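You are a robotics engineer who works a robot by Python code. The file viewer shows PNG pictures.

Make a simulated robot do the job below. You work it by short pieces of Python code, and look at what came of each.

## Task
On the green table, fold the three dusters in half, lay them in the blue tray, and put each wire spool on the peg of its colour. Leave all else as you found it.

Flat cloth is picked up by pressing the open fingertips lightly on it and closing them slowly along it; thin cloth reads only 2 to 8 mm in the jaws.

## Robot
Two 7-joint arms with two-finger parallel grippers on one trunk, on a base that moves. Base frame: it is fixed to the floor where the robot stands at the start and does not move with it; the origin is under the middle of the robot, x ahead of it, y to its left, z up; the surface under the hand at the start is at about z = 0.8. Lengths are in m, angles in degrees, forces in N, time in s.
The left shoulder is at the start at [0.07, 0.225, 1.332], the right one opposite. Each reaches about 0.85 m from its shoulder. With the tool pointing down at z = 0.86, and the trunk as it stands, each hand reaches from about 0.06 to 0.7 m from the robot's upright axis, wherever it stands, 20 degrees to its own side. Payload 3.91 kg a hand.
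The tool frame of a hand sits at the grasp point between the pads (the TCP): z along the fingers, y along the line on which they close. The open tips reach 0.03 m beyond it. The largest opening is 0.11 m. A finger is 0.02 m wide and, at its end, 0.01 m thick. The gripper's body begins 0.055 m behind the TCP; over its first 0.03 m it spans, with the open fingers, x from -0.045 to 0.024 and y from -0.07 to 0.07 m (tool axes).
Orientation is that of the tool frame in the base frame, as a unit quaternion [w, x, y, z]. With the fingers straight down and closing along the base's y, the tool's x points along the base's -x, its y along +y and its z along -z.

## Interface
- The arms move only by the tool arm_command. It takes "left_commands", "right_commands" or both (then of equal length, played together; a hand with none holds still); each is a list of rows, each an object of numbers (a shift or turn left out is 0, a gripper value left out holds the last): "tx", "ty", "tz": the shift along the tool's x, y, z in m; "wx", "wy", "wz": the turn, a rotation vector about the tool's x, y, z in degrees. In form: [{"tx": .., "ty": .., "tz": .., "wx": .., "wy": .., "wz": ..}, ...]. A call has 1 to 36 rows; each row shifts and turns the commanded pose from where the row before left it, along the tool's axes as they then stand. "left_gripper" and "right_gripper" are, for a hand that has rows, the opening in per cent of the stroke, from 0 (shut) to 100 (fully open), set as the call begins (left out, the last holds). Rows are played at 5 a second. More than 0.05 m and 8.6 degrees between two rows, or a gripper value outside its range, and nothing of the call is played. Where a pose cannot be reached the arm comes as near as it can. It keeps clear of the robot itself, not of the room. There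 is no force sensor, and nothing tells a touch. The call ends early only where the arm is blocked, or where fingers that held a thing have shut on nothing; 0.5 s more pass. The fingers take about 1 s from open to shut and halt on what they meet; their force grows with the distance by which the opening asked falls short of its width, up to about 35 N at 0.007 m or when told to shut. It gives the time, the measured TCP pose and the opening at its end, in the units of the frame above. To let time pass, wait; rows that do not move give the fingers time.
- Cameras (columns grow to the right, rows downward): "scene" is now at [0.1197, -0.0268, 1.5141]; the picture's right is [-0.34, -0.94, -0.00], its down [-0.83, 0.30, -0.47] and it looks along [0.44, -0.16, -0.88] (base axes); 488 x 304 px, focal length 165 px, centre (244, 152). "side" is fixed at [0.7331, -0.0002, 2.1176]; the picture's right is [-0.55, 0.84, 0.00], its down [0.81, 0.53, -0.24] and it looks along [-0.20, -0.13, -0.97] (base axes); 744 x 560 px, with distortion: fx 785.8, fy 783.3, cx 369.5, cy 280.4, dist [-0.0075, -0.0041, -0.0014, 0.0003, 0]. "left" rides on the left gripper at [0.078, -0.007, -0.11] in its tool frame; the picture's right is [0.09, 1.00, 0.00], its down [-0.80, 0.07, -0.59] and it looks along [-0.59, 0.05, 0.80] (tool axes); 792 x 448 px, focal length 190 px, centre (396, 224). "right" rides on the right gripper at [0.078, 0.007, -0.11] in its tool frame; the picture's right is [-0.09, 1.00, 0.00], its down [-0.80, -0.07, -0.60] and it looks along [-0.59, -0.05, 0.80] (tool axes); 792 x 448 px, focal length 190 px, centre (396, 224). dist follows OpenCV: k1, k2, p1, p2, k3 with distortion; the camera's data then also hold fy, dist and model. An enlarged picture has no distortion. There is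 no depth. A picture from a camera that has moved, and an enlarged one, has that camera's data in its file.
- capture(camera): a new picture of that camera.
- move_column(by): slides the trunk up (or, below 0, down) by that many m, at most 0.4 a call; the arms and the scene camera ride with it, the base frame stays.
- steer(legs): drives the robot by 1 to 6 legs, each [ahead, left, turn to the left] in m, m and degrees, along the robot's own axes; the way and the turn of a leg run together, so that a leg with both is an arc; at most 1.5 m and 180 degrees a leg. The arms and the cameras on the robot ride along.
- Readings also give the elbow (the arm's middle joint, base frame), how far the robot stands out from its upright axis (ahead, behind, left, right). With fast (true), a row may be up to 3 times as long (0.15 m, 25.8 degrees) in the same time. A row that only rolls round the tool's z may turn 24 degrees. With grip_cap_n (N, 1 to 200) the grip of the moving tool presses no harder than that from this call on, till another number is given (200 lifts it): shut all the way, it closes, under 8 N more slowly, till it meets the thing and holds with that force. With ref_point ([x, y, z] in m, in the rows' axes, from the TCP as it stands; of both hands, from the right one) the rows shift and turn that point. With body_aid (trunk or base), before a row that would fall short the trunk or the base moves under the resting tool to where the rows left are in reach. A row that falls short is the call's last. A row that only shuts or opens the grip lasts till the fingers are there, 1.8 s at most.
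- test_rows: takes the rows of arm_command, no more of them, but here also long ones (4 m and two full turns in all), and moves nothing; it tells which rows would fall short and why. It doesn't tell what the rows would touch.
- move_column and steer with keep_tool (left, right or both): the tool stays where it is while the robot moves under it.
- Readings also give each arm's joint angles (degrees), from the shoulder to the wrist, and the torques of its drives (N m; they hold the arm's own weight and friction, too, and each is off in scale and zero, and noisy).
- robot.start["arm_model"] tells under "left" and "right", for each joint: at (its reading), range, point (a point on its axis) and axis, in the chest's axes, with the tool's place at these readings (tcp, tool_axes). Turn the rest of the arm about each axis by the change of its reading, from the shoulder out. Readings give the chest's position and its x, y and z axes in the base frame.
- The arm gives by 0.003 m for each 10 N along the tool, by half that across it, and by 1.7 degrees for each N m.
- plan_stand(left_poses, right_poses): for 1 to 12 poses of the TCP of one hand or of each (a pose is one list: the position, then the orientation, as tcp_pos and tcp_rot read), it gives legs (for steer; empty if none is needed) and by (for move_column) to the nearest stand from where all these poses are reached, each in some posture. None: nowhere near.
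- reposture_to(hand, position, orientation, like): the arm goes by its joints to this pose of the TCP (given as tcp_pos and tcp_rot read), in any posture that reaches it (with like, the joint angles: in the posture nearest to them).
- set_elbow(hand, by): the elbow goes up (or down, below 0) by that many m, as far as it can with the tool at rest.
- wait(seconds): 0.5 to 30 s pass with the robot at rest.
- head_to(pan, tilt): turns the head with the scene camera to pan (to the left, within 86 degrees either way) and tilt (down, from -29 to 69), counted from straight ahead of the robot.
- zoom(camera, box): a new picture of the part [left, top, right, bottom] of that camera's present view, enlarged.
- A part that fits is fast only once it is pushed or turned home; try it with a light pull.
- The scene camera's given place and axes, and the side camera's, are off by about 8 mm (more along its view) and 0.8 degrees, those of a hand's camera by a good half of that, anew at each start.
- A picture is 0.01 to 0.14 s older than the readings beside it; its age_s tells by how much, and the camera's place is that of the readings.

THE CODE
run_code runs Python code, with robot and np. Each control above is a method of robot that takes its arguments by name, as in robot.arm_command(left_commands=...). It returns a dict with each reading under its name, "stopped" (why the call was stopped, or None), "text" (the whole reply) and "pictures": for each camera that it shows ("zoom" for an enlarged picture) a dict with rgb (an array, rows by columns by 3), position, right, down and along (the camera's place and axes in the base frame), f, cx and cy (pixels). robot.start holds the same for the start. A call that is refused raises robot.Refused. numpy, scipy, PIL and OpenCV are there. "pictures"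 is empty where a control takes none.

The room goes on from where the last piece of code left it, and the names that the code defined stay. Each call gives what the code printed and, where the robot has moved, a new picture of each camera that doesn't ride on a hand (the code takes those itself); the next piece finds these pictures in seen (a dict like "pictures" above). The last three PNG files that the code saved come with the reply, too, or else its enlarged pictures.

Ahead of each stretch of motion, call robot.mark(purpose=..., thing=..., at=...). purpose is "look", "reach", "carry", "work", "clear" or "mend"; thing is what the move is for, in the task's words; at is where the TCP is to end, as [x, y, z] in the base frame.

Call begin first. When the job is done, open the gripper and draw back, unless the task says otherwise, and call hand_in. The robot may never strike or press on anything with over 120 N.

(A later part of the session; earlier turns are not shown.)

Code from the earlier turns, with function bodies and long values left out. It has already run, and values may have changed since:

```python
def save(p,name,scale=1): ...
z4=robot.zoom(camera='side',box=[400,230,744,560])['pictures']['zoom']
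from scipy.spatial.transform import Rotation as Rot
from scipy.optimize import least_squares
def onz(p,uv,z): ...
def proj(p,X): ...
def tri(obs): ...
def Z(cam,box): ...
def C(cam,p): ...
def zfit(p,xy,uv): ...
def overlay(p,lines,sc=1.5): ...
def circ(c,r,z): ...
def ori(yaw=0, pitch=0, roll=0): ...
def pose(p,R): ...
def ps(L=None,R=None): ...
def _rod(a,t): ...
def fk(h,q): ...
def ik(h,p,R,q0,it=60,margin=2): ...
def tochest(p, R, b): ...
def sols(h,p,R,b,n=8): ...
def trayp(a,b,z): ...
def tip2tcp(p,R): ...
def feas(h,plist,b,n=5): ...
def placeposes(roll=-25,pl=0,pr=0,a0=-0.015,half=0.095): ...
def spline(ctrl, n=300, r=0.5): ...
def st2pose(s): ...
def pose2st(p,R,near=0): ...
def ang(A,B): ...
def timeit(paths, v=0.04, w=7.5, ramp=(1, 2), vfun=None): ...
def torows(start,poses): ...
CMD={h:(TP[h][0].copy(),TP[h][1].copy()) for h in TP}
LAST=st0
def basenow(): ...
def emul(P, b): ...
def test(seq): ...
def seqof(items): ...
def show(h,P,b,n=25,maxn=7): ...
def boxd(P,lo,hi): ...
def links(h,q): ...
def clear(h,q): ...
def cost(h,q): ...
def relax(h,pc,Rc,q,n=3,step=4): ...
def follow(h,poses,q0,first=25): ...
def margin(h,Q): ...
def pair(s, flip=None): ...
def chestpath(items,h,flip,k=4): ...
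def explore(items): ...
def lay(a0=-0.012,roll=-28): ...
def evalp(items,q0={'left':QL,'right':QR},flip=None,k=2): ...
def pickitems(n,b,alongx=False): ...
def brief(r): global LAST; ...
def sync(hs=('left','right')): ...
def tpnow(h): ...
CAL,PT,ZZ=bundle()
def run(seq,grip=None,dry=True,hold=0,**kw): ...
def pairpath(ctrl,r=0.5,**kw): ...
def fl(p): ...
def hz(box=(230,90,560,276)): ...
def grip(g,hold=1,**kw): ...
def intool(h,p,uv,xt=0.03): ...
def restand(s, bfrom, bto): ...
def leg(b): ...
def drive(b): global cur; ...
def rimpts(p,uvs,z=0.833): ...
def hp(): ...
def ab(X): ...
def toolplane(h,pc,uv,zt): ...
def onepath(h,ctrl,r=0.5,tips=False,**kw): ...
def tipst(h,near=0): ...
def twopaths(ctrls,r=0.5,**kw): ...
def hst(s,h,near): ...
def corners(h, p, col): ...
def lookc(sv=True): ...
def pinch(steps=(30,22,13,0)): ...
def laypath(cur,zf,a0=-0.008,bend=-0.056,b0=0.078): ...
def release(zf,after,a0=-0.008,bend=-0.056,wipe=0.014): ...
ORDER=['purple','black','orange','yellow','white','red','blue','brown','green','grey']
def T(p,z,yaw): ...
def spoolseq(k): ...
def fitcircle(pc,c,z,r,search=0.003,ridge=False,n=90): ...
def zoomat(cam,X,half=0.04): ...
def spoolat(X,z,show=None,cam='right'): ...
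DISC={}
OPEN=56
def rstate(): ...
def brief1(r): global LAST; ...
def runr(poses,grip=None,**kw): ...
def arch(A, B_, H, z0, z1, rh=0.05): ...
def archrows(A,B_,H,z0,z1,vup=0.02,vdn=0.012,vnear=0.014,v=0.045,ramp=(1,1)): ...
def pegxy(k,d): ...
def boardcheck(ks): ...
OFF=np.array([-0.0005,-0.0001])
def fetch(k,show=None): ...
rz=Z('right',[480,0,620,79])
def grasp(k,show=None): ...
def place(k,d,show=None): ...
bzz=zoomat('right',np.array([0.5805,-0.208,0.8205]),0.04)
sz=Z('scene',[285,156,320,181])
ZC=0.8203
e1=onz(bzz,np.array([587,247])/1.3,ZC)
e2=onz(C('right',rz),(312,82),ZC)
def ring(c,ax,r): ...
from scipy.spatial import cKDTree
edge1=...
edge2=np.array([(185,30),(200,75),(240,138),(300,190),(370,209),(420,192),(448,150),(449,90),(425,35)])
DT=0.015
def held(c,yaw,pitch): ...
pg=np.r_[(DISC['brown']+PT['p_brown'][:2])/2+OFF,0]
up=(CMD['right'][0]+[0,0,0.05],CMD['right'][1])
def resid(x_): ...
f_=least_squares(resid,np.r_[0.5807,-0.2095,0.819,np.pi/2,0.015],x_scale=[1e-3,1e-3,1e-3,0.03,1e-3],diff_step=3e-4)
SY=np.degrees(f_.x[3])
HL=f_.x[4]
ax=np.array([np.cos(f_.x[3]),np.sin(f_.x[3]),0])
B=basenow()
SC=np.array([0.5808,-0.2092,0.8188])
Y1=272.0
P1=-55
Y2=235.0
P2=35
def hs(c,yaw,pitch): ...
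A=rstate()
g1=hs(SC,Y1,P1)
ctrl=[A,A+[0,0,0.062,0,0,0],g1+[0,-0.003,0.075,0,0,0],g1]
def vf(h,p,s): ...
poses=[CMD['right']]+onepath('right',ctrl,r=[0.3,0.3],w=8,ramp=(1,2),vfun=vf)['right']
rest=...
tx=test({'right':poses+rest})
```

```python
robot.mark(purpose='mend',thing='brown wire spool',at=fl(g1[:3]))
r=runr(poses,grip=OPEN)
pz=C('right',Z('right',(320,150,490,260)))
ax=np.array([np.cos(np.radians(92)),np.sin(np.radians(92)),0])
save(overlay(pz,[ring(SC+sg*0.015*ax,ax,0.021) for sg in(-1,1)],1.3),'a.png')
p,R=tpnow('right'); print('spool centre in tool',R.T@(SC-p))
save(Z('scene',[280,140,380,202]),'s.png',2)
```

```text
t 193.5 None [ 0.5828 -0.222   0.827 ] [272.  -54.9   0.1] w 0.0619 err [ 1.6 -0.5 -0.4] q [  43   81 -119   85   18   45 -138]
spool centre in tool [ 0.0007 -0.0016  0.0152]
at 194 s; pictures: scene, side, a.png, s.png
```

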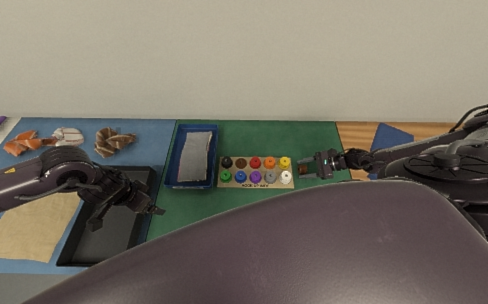

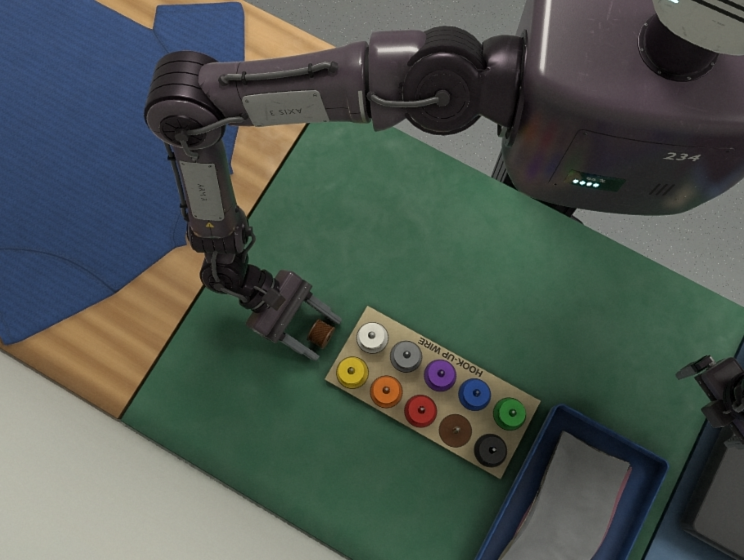

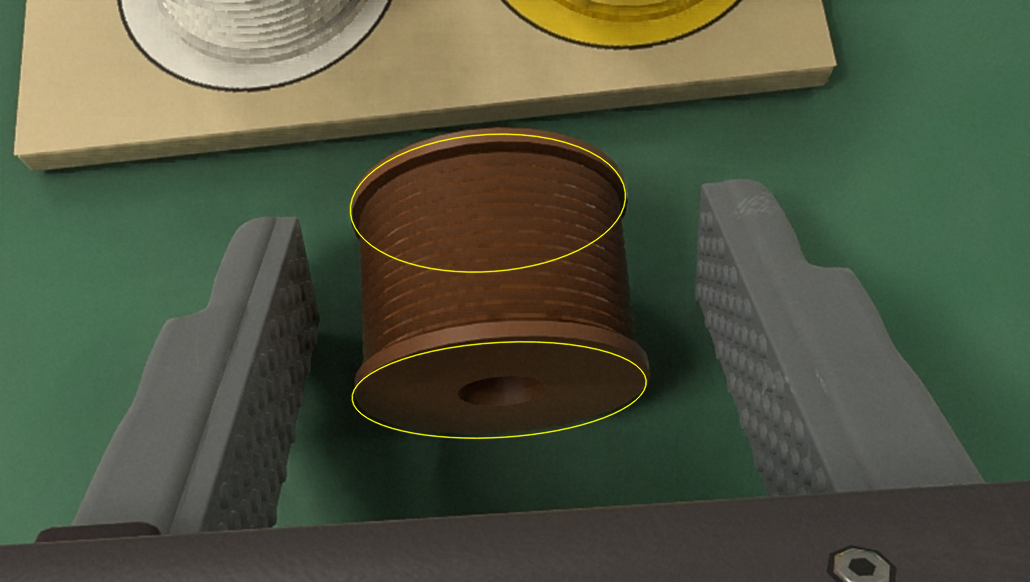

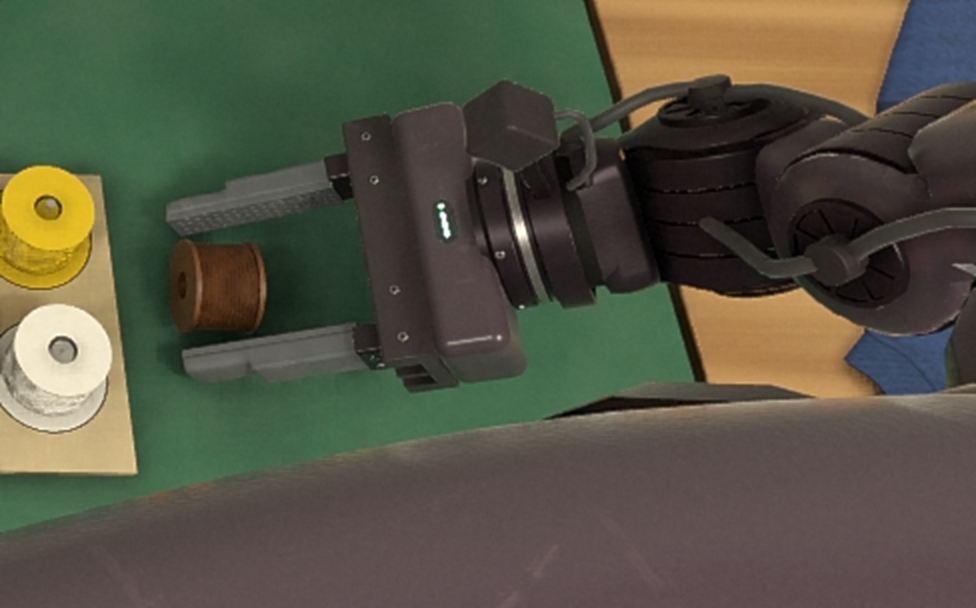

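```python
r=runr([CMD['right']],grip=0,grip_cap_n=25); assert 0.037<r['right_gripper_width']<0.045
p,R=tpnow('right'); SCt=R.T@(SC-p); SCt[1]=0; axt=R.T@ax; axt[1]=0; axt/=np.linalg.norm(axt); print(SCt,axt)
def showheld(name):
    p,R=tpnow('right'); pz=C('right',Z('right',(320,150,490,260)))
    save(overlay(pz,[ring(p+R@(SCt+sg*0.015*axt),R@axt,rr) for sg,rr in((-1,0.021),(1,0.021),(-1,0.0064))],1.3),name); return pz
showheld('a.png')
def heldt(s): R=ori(s[3],s[4]); return (np.array(s[:3])-R@SCt,R)
A=np.r_[CMD['right'][0]+CMD['right'][1]@SCt,Y1,P1,0]; Bq=np.r_[pg[0],pg[1],0.869,Y2,P2,0]
V=arch(A,Bq,0.90,0.86,0.875,rh=0.04)
def vf(h,p,s): return 0.014 if (s<0.2 or s>0.78) else 0.03
poses=timeit({'right':[heldt(s) for s in V]},w=6,ramp=(2,2),vfun=vf)['right']; print(len(poses))
tx=test({'right':poses+[heldt(np.r_[pg[0],pg[1],0.826,Y2,P2,0])]}); print(tx); assert 'every row' in tx
robot.mark(purpose='carry',thing='brown wire spool',at=fl(heldt(np.r_[pg[0],pg[1],0.826,Y2,P2,0])[0]))
r=runr(poses)
pz=showheld('b.png'); sq_=Z('scene',[215,135,285,185]); save(sq_,'s.png',2)
p,R=tpnow('right'); print('spool centre',p+R@SCt,'axis',R@axt,'peg',pg)
```

```text
t 195.9 None [ 0.5824 -0.2216  0.827 ] [272. -55.  -0.] w 0.0401 err [ 1.2 -0.1 -0.4] q [  43   81 -119   85   19   45 -138]
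[0.0004 0.     0.0149] [0.5734 0.     0.8193]
24
every row is in reach
  t 201.8 None [0.5995 0.0706 0.8812] [235.1  34.9  -0.2] w 0.0401 err [ 1.6 -0.5 -0.2] q [  83   -4 -135   56  -80   36  -66]
spool centre [0.5949 0.0639 0.8687] axis [ 0.0036 -0.0003 -1.    ] peg [0.5932 0.0644 0.    ]
at 202 s; pictures: scene, side, a.png, b.png, s.png
```

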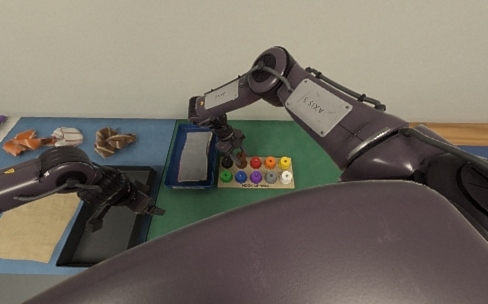

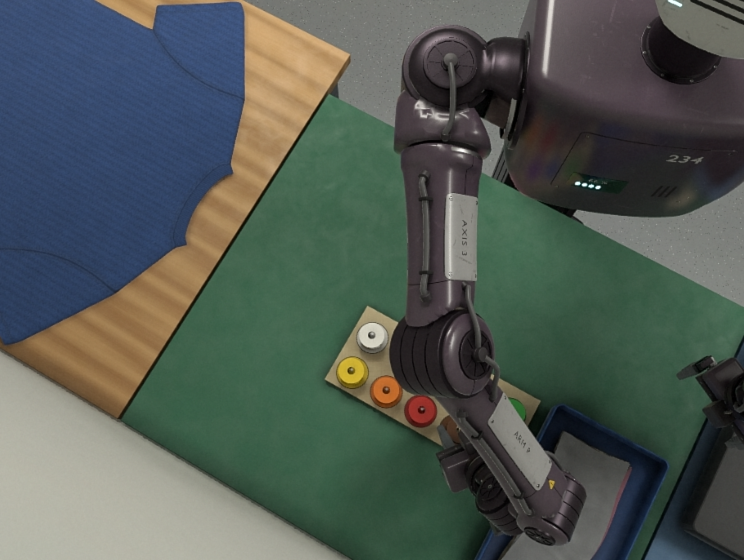

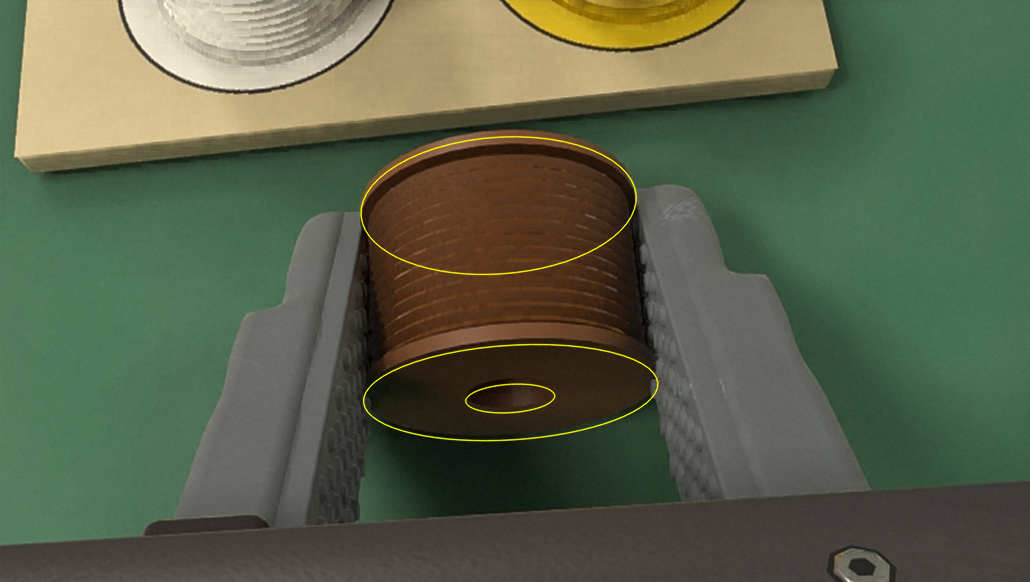

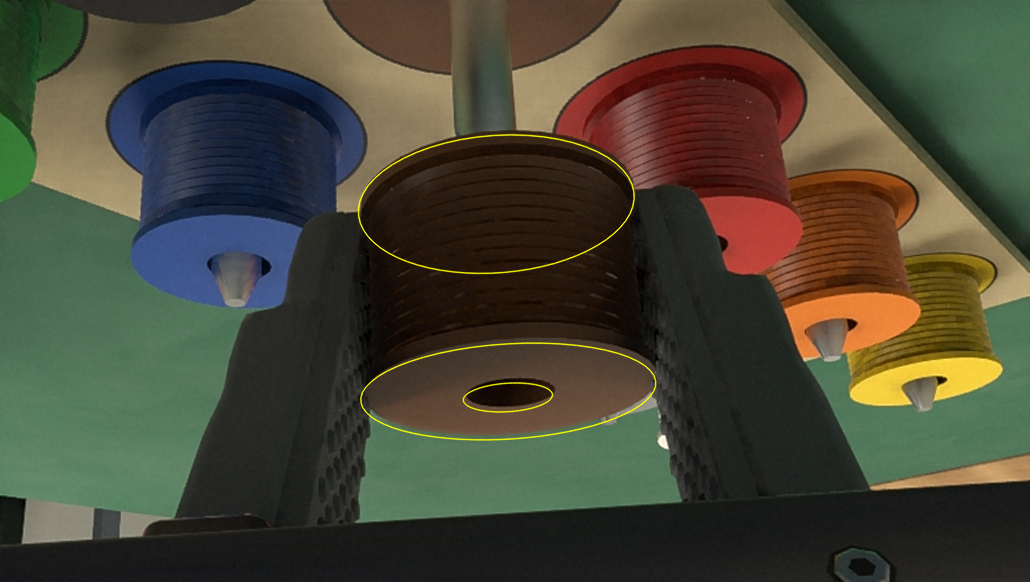

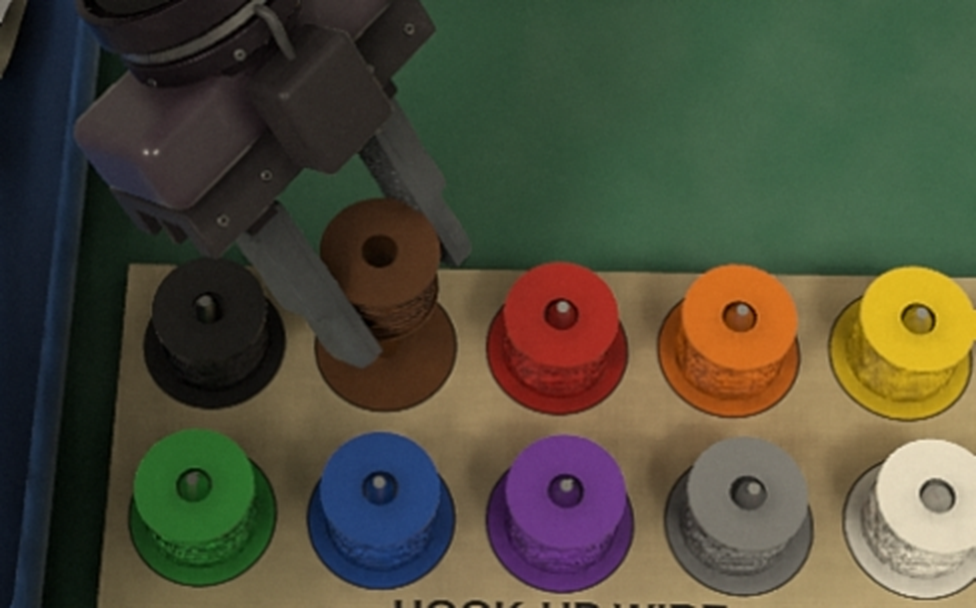

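```python
scs=C('scene',sq_)
ref=np.mean([onz(scs,np.array(uv)/2,0.8438)-PT['p_'+k_] for k_,uv in(('red',(563,308)),('black',(204,301)),('blue',(379,483)))],0)
top=onz(scs,np.array([379,251])/2,0.8833)-ref; print('scene: bore at',top,'ref',ref,'peg',PT['p_brown'])
dxy=0.5*((pg[:2]-(p+R@SCt)[:2])+(PT['p_brown'][:2]-top[:2])); print(dxy); assert np.abs(dxy).max()<0.003
c0=Bq.copy(); c1=Bq.copy(); c1[:2]+=dxy; c1[2]=0.863; c2=c1.copy(); c2[2]=0.8265
poses=timeit({'right':[heldt(s) for s in spline([c0,c1,c2],r=0.1)]},v=0.008,ramp=(1,2))['right']
robot.mark(purpose='carry',thing='brown wire spool',at=fl(poses[-1][0]))
r=runr(poses); print(r['right_joint torques'])
pz=showheld('b.png'); sq_=Z('scene',[215,135,285,185]); save(sq_,'s.png',2)
```

```text
scene: bore at [0.5959 0.0656 0.8833] ref [-0.0008  0.001   0.    ] peg [0.5937 0.0644 0.8438]
[-0.0019 -0.0003]
  t 203.6 None [0.5974 0.0705 0.8381] [235.1  34.9  -0. ] w 0.0401 err [ 1.4 -0.3 -0.8] q [  77   -9 -143   47  -74   40  -66]
[16.61, -2.09, 3.38, -2.7, -0.94, 0.45, 0.02]
at 204 s; pictures: scene, side, b.png, s.png
```

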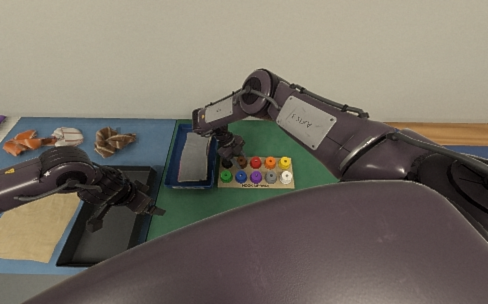

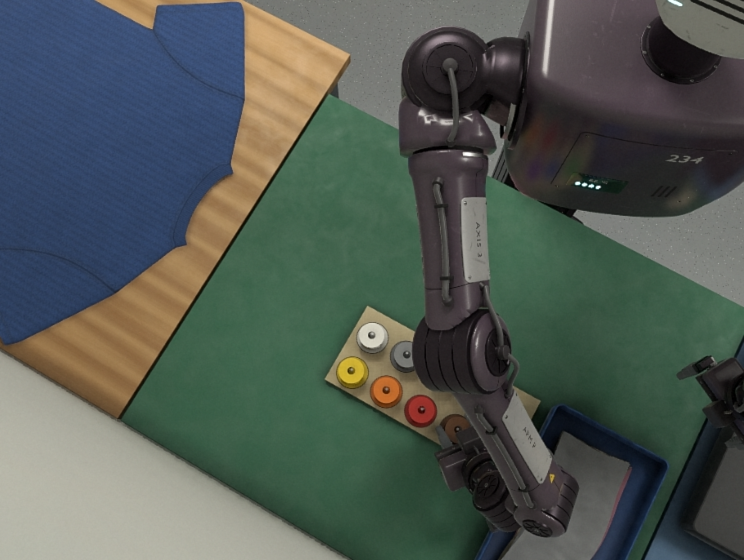

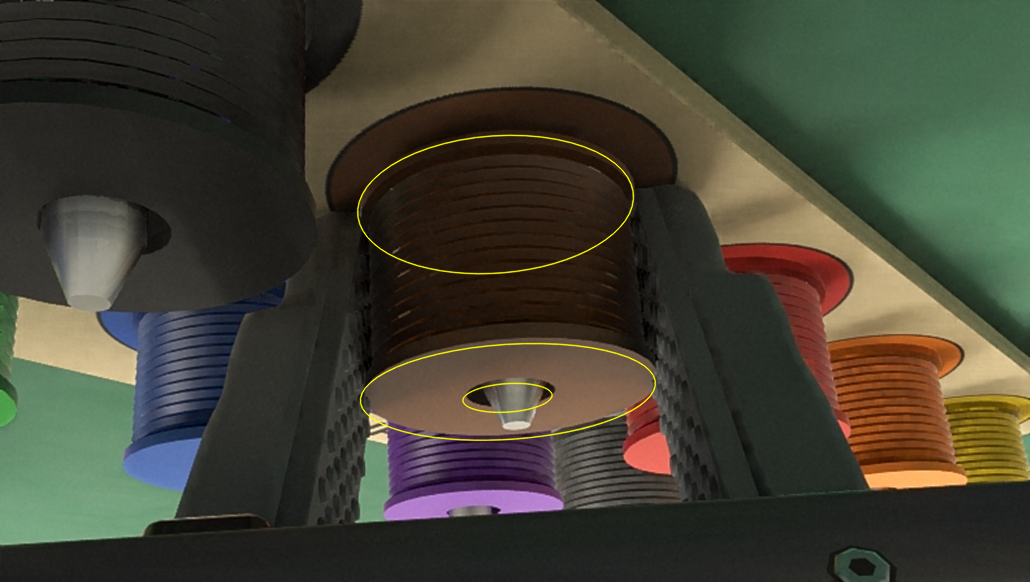

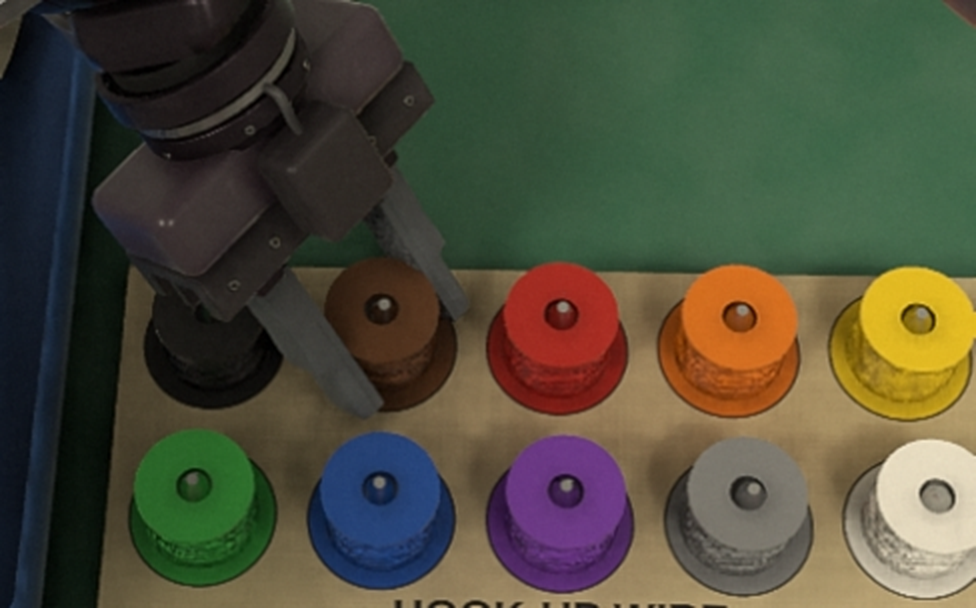

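```python
A=pose2st(*CMD['right'],230); up_=A+[0,0,0.06,0,0,0]; end=np.array([0.47,-0.17,0.965,185,0,0])
p1=[CMD['right']]+onepath('right',[A,up_],v=0.02,ramp=(1,0))['right']
p2=onepath('right',[up_,up_+[-0.02,-0.03,0.055,-8,-6,0],end],v=0.04,w=7,ramp=(0,2))['right']
tx=test({'right':p1+p2}); print(tx); assert 'every row' in tx
robot.mark(purpose='clear',thing='brown wire spool',at=fl(end[:3]))
runr(p1,grip=50); runr(p2,grip=100,grip_cap_n=200); brief(LAST)
sA=Z('scene',[155,112,305,202]); save(sA,'a.png',2.4)
sB=Z('side',[310,290,560,490]); save(sB,'b.png',1.3)
sC=Z('side',[470,390,690,560]); save(sC,'c.png',1.3)
```

```text
right hand would fall short: row 14, 15 (row 14: joint 4 at its end (1 is at the shoulder); short by 0.007 m and 1.0 degrees; the last pose is in reach with the trunk moved by 0.05 m; with body_aid the robot looks for a place from which the rows are in reach)
Traceback (most recent call last):
  File "code74", line 4, in <module>
    tx=test({'right':p1+p2}); print(tx); assert 'every row' in tx
                                                ^^^^^^^^^^^^^^^^^
AssertionError
at 204 s; pictures: scene, side
```

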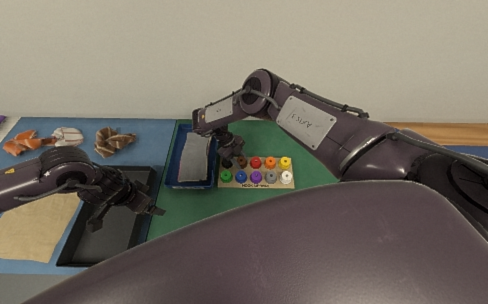

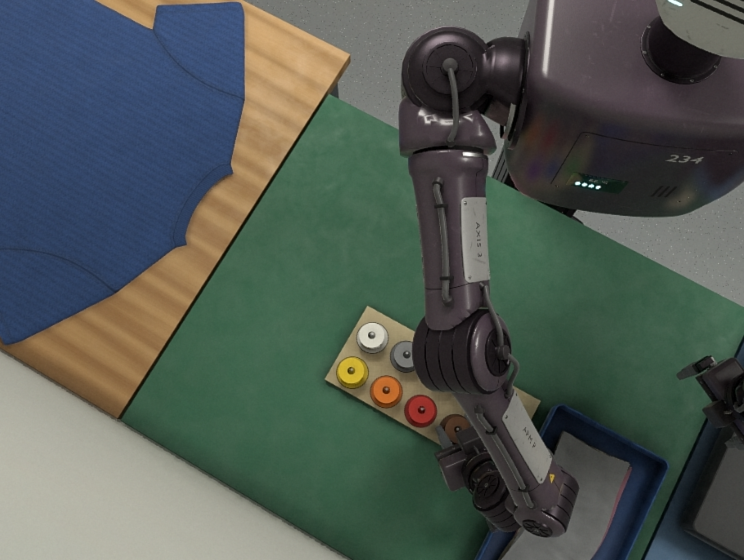

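```python
end=np.array([0.56,-0.20,0.965,185,0,0])
p2=onepath('right',[up_,up_+[-0.01,-0.03,0.055,-8,-6,0],end],v=0.04,w=7,ramp=(0,2))['right']
tx=test({'right':p1+p2}); print(tx); assert 'every row' in tx
robot.mark(purpose='clear',thing='brown wire spool',at=fl(end[:3]))
runr(p1,grip=50); runr(p2,grip=100,grip_cap_n=200); brief(LAST)
sA=Z('scene',[155,112,305,202]); save(sA,'a.png',2.4)
sB=Z('side',[310,290,560,490]); save(sB,'b.png',1.3)
sC=Z('side',[470,390,690,560]); save(sC,'c.png',1.3)
```

```text
every row is in reach
  t 205.5 None [0.5967 0.0707 0.8982] [235.1  34.9  -0.2] w 0.0552 err [ 0.7 -0.1 -0.7] q [  87   -3 -136   61  -78   38  -63]
  t 208.5 None [ 0.5602 -0.1997  0.9639] [185.    0.2   0. ] w 0.11 err [ 0.2  0.3 -1.1] q [ 101   95 -125  132  -72  -17  -35]
t 208.5 stopped None base [0.1714, 0.0016, 25.1] chest z 1.3283
  left [0.3704 0.3583 0.9506] [-25.2  -0.1   0.1] w 0.1094 err mm [ 0.7 -0.7  0.7] 0.5 q [  97   60 -124  126  -65  -13  101] tq [11.37, -0.55, 8.83, -0.2, -0.16, 0.17, 0.16]
  right [ 0.5602 -0.1997  0.9639] [-175.     0.2    0. ] w 0.11 err mm [ 0.2  0.3 -1.1] 0.2 q [ 101   95 -125  132  -72  -17  -35] tq [4.39, -3.05, 6.77, 1.81, 0.05, 0.16, 0.08]
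at 209 s; pictures: scene, side, a.png, b.png, c.png
```

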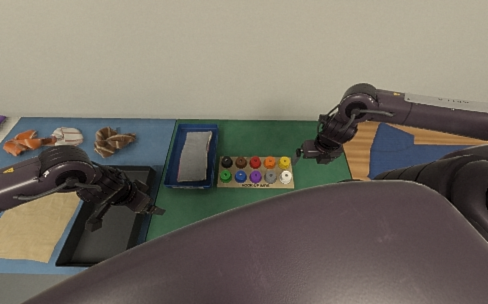

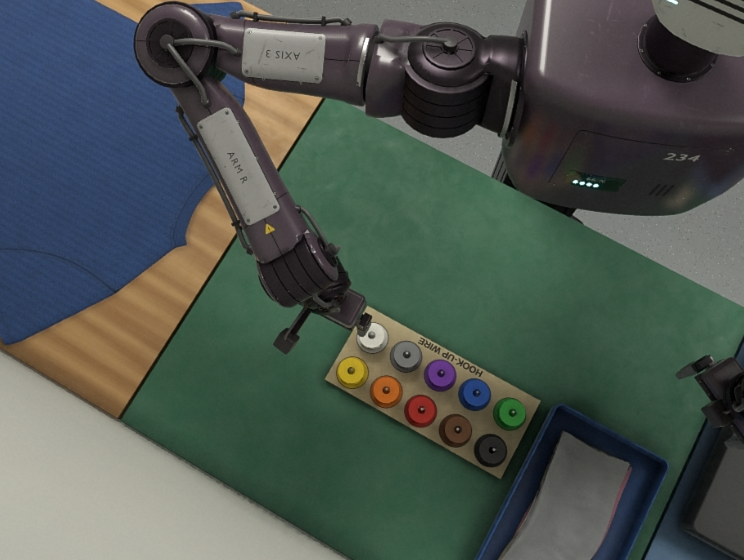

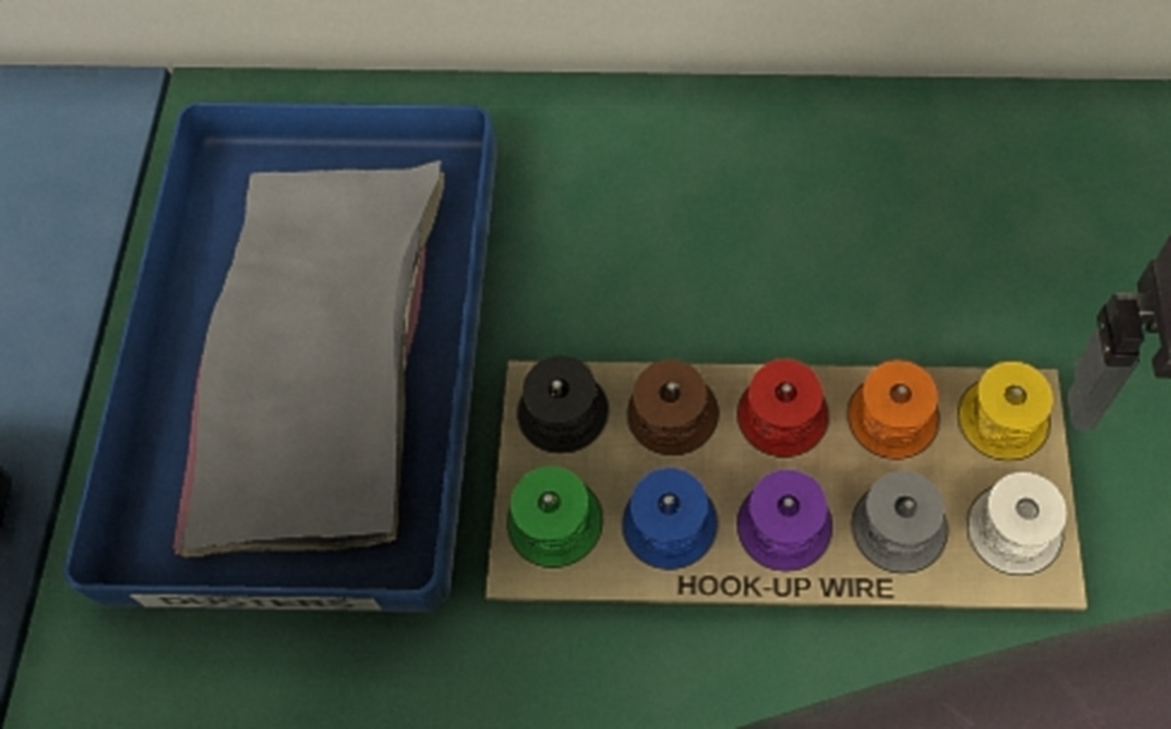

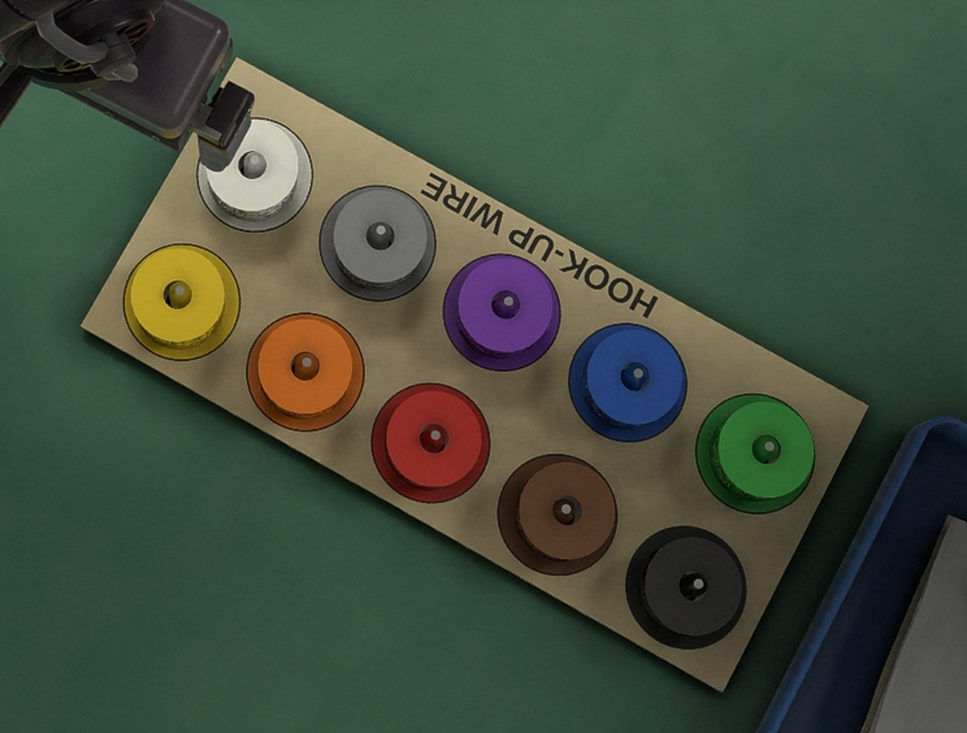

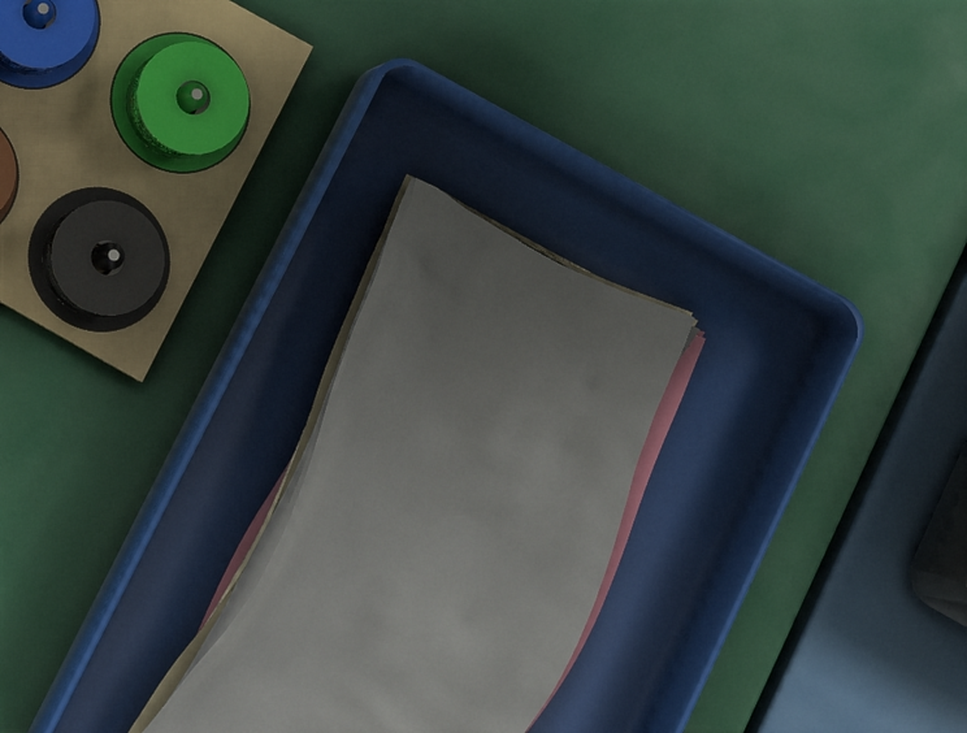

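```python
sb=C('side',sB); hi=C('scene',Z('scene',[212,148,300,195]))
for k in ORDER:
    f1=fitcircle(sb,DISC[k],0.836,0.021,0.0025); f2=fitcircle(hi,DISC[k],0.836,0.021,0.003)
    X,e=tri([(sb,proj(sb,np.r_[f1[0],0.836])),(hi,proj(hi,np.r_[f2[0],0.836]))]); print(k,'top z',round(X[2],4),'off peg mm',((f1[0]-DISC[k])*1000).round(1))
print('board corner now',onz(sb,np.array([868,406])/1.3,ZZ['b']),'start',PT['b_NL'])
print('tray corner now',onz(C('side',sC),np.array([862,322])/1.3,0.833),'start',onz(C('side',z4),(606,401),0.833))
save(hi,'a.png',2)
```

```text
purple top z 0.8336 off peg mm [ 1.  -0.2]
black top z 0.8342 off peg mm [ 1.  -0.5]
orange top z 0.8346 off peg mm [1.  0.1]
yellow top z 0.8345 off peg mm [ 1.3 -0.3]
white top z 0.8341 off peg mm [ 1.4 -0.5]
red top z 0.834 off peg mm [0.8 0.3]
blue top z 0.8336 off peg mm [ 0.9 -0.1]
brown top z 0.8343 off peg mm [-0.5  1.2]
green top z 0.8342 off peg mm [0.7 0.3]
grey top z 0.8336 off peg mm [1.3 1. ]
board corner now [0.4756 0.1571 0.806 ] start [0.4754 0.1572 0.806 ]
tray corner now [0.4578 0.3756 0.833 ] start [0.4589 0.3748 0.833 ]
at 209 s; pictures: a.png
```

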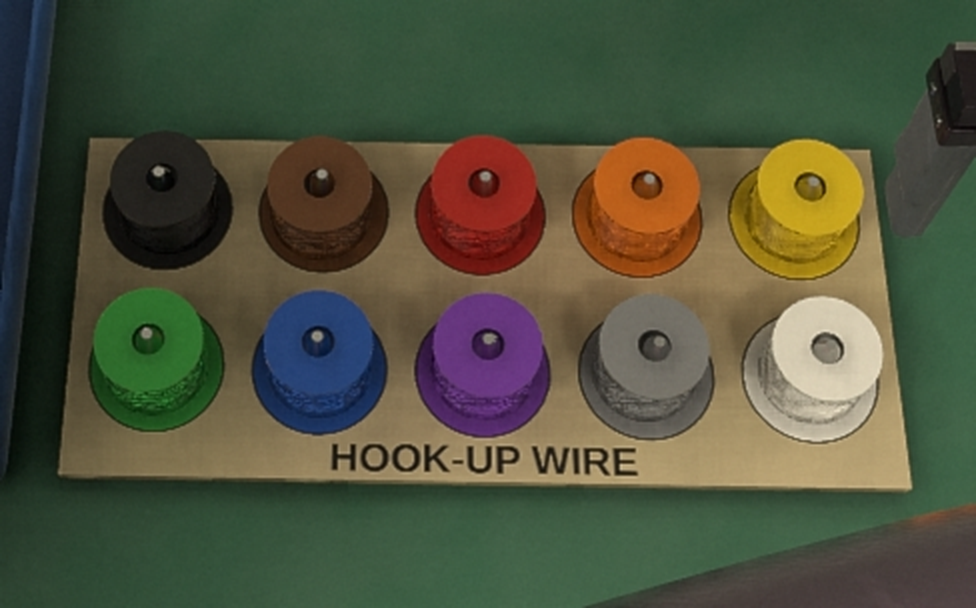

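Request:
hand_in()

```text
Handed in.
```

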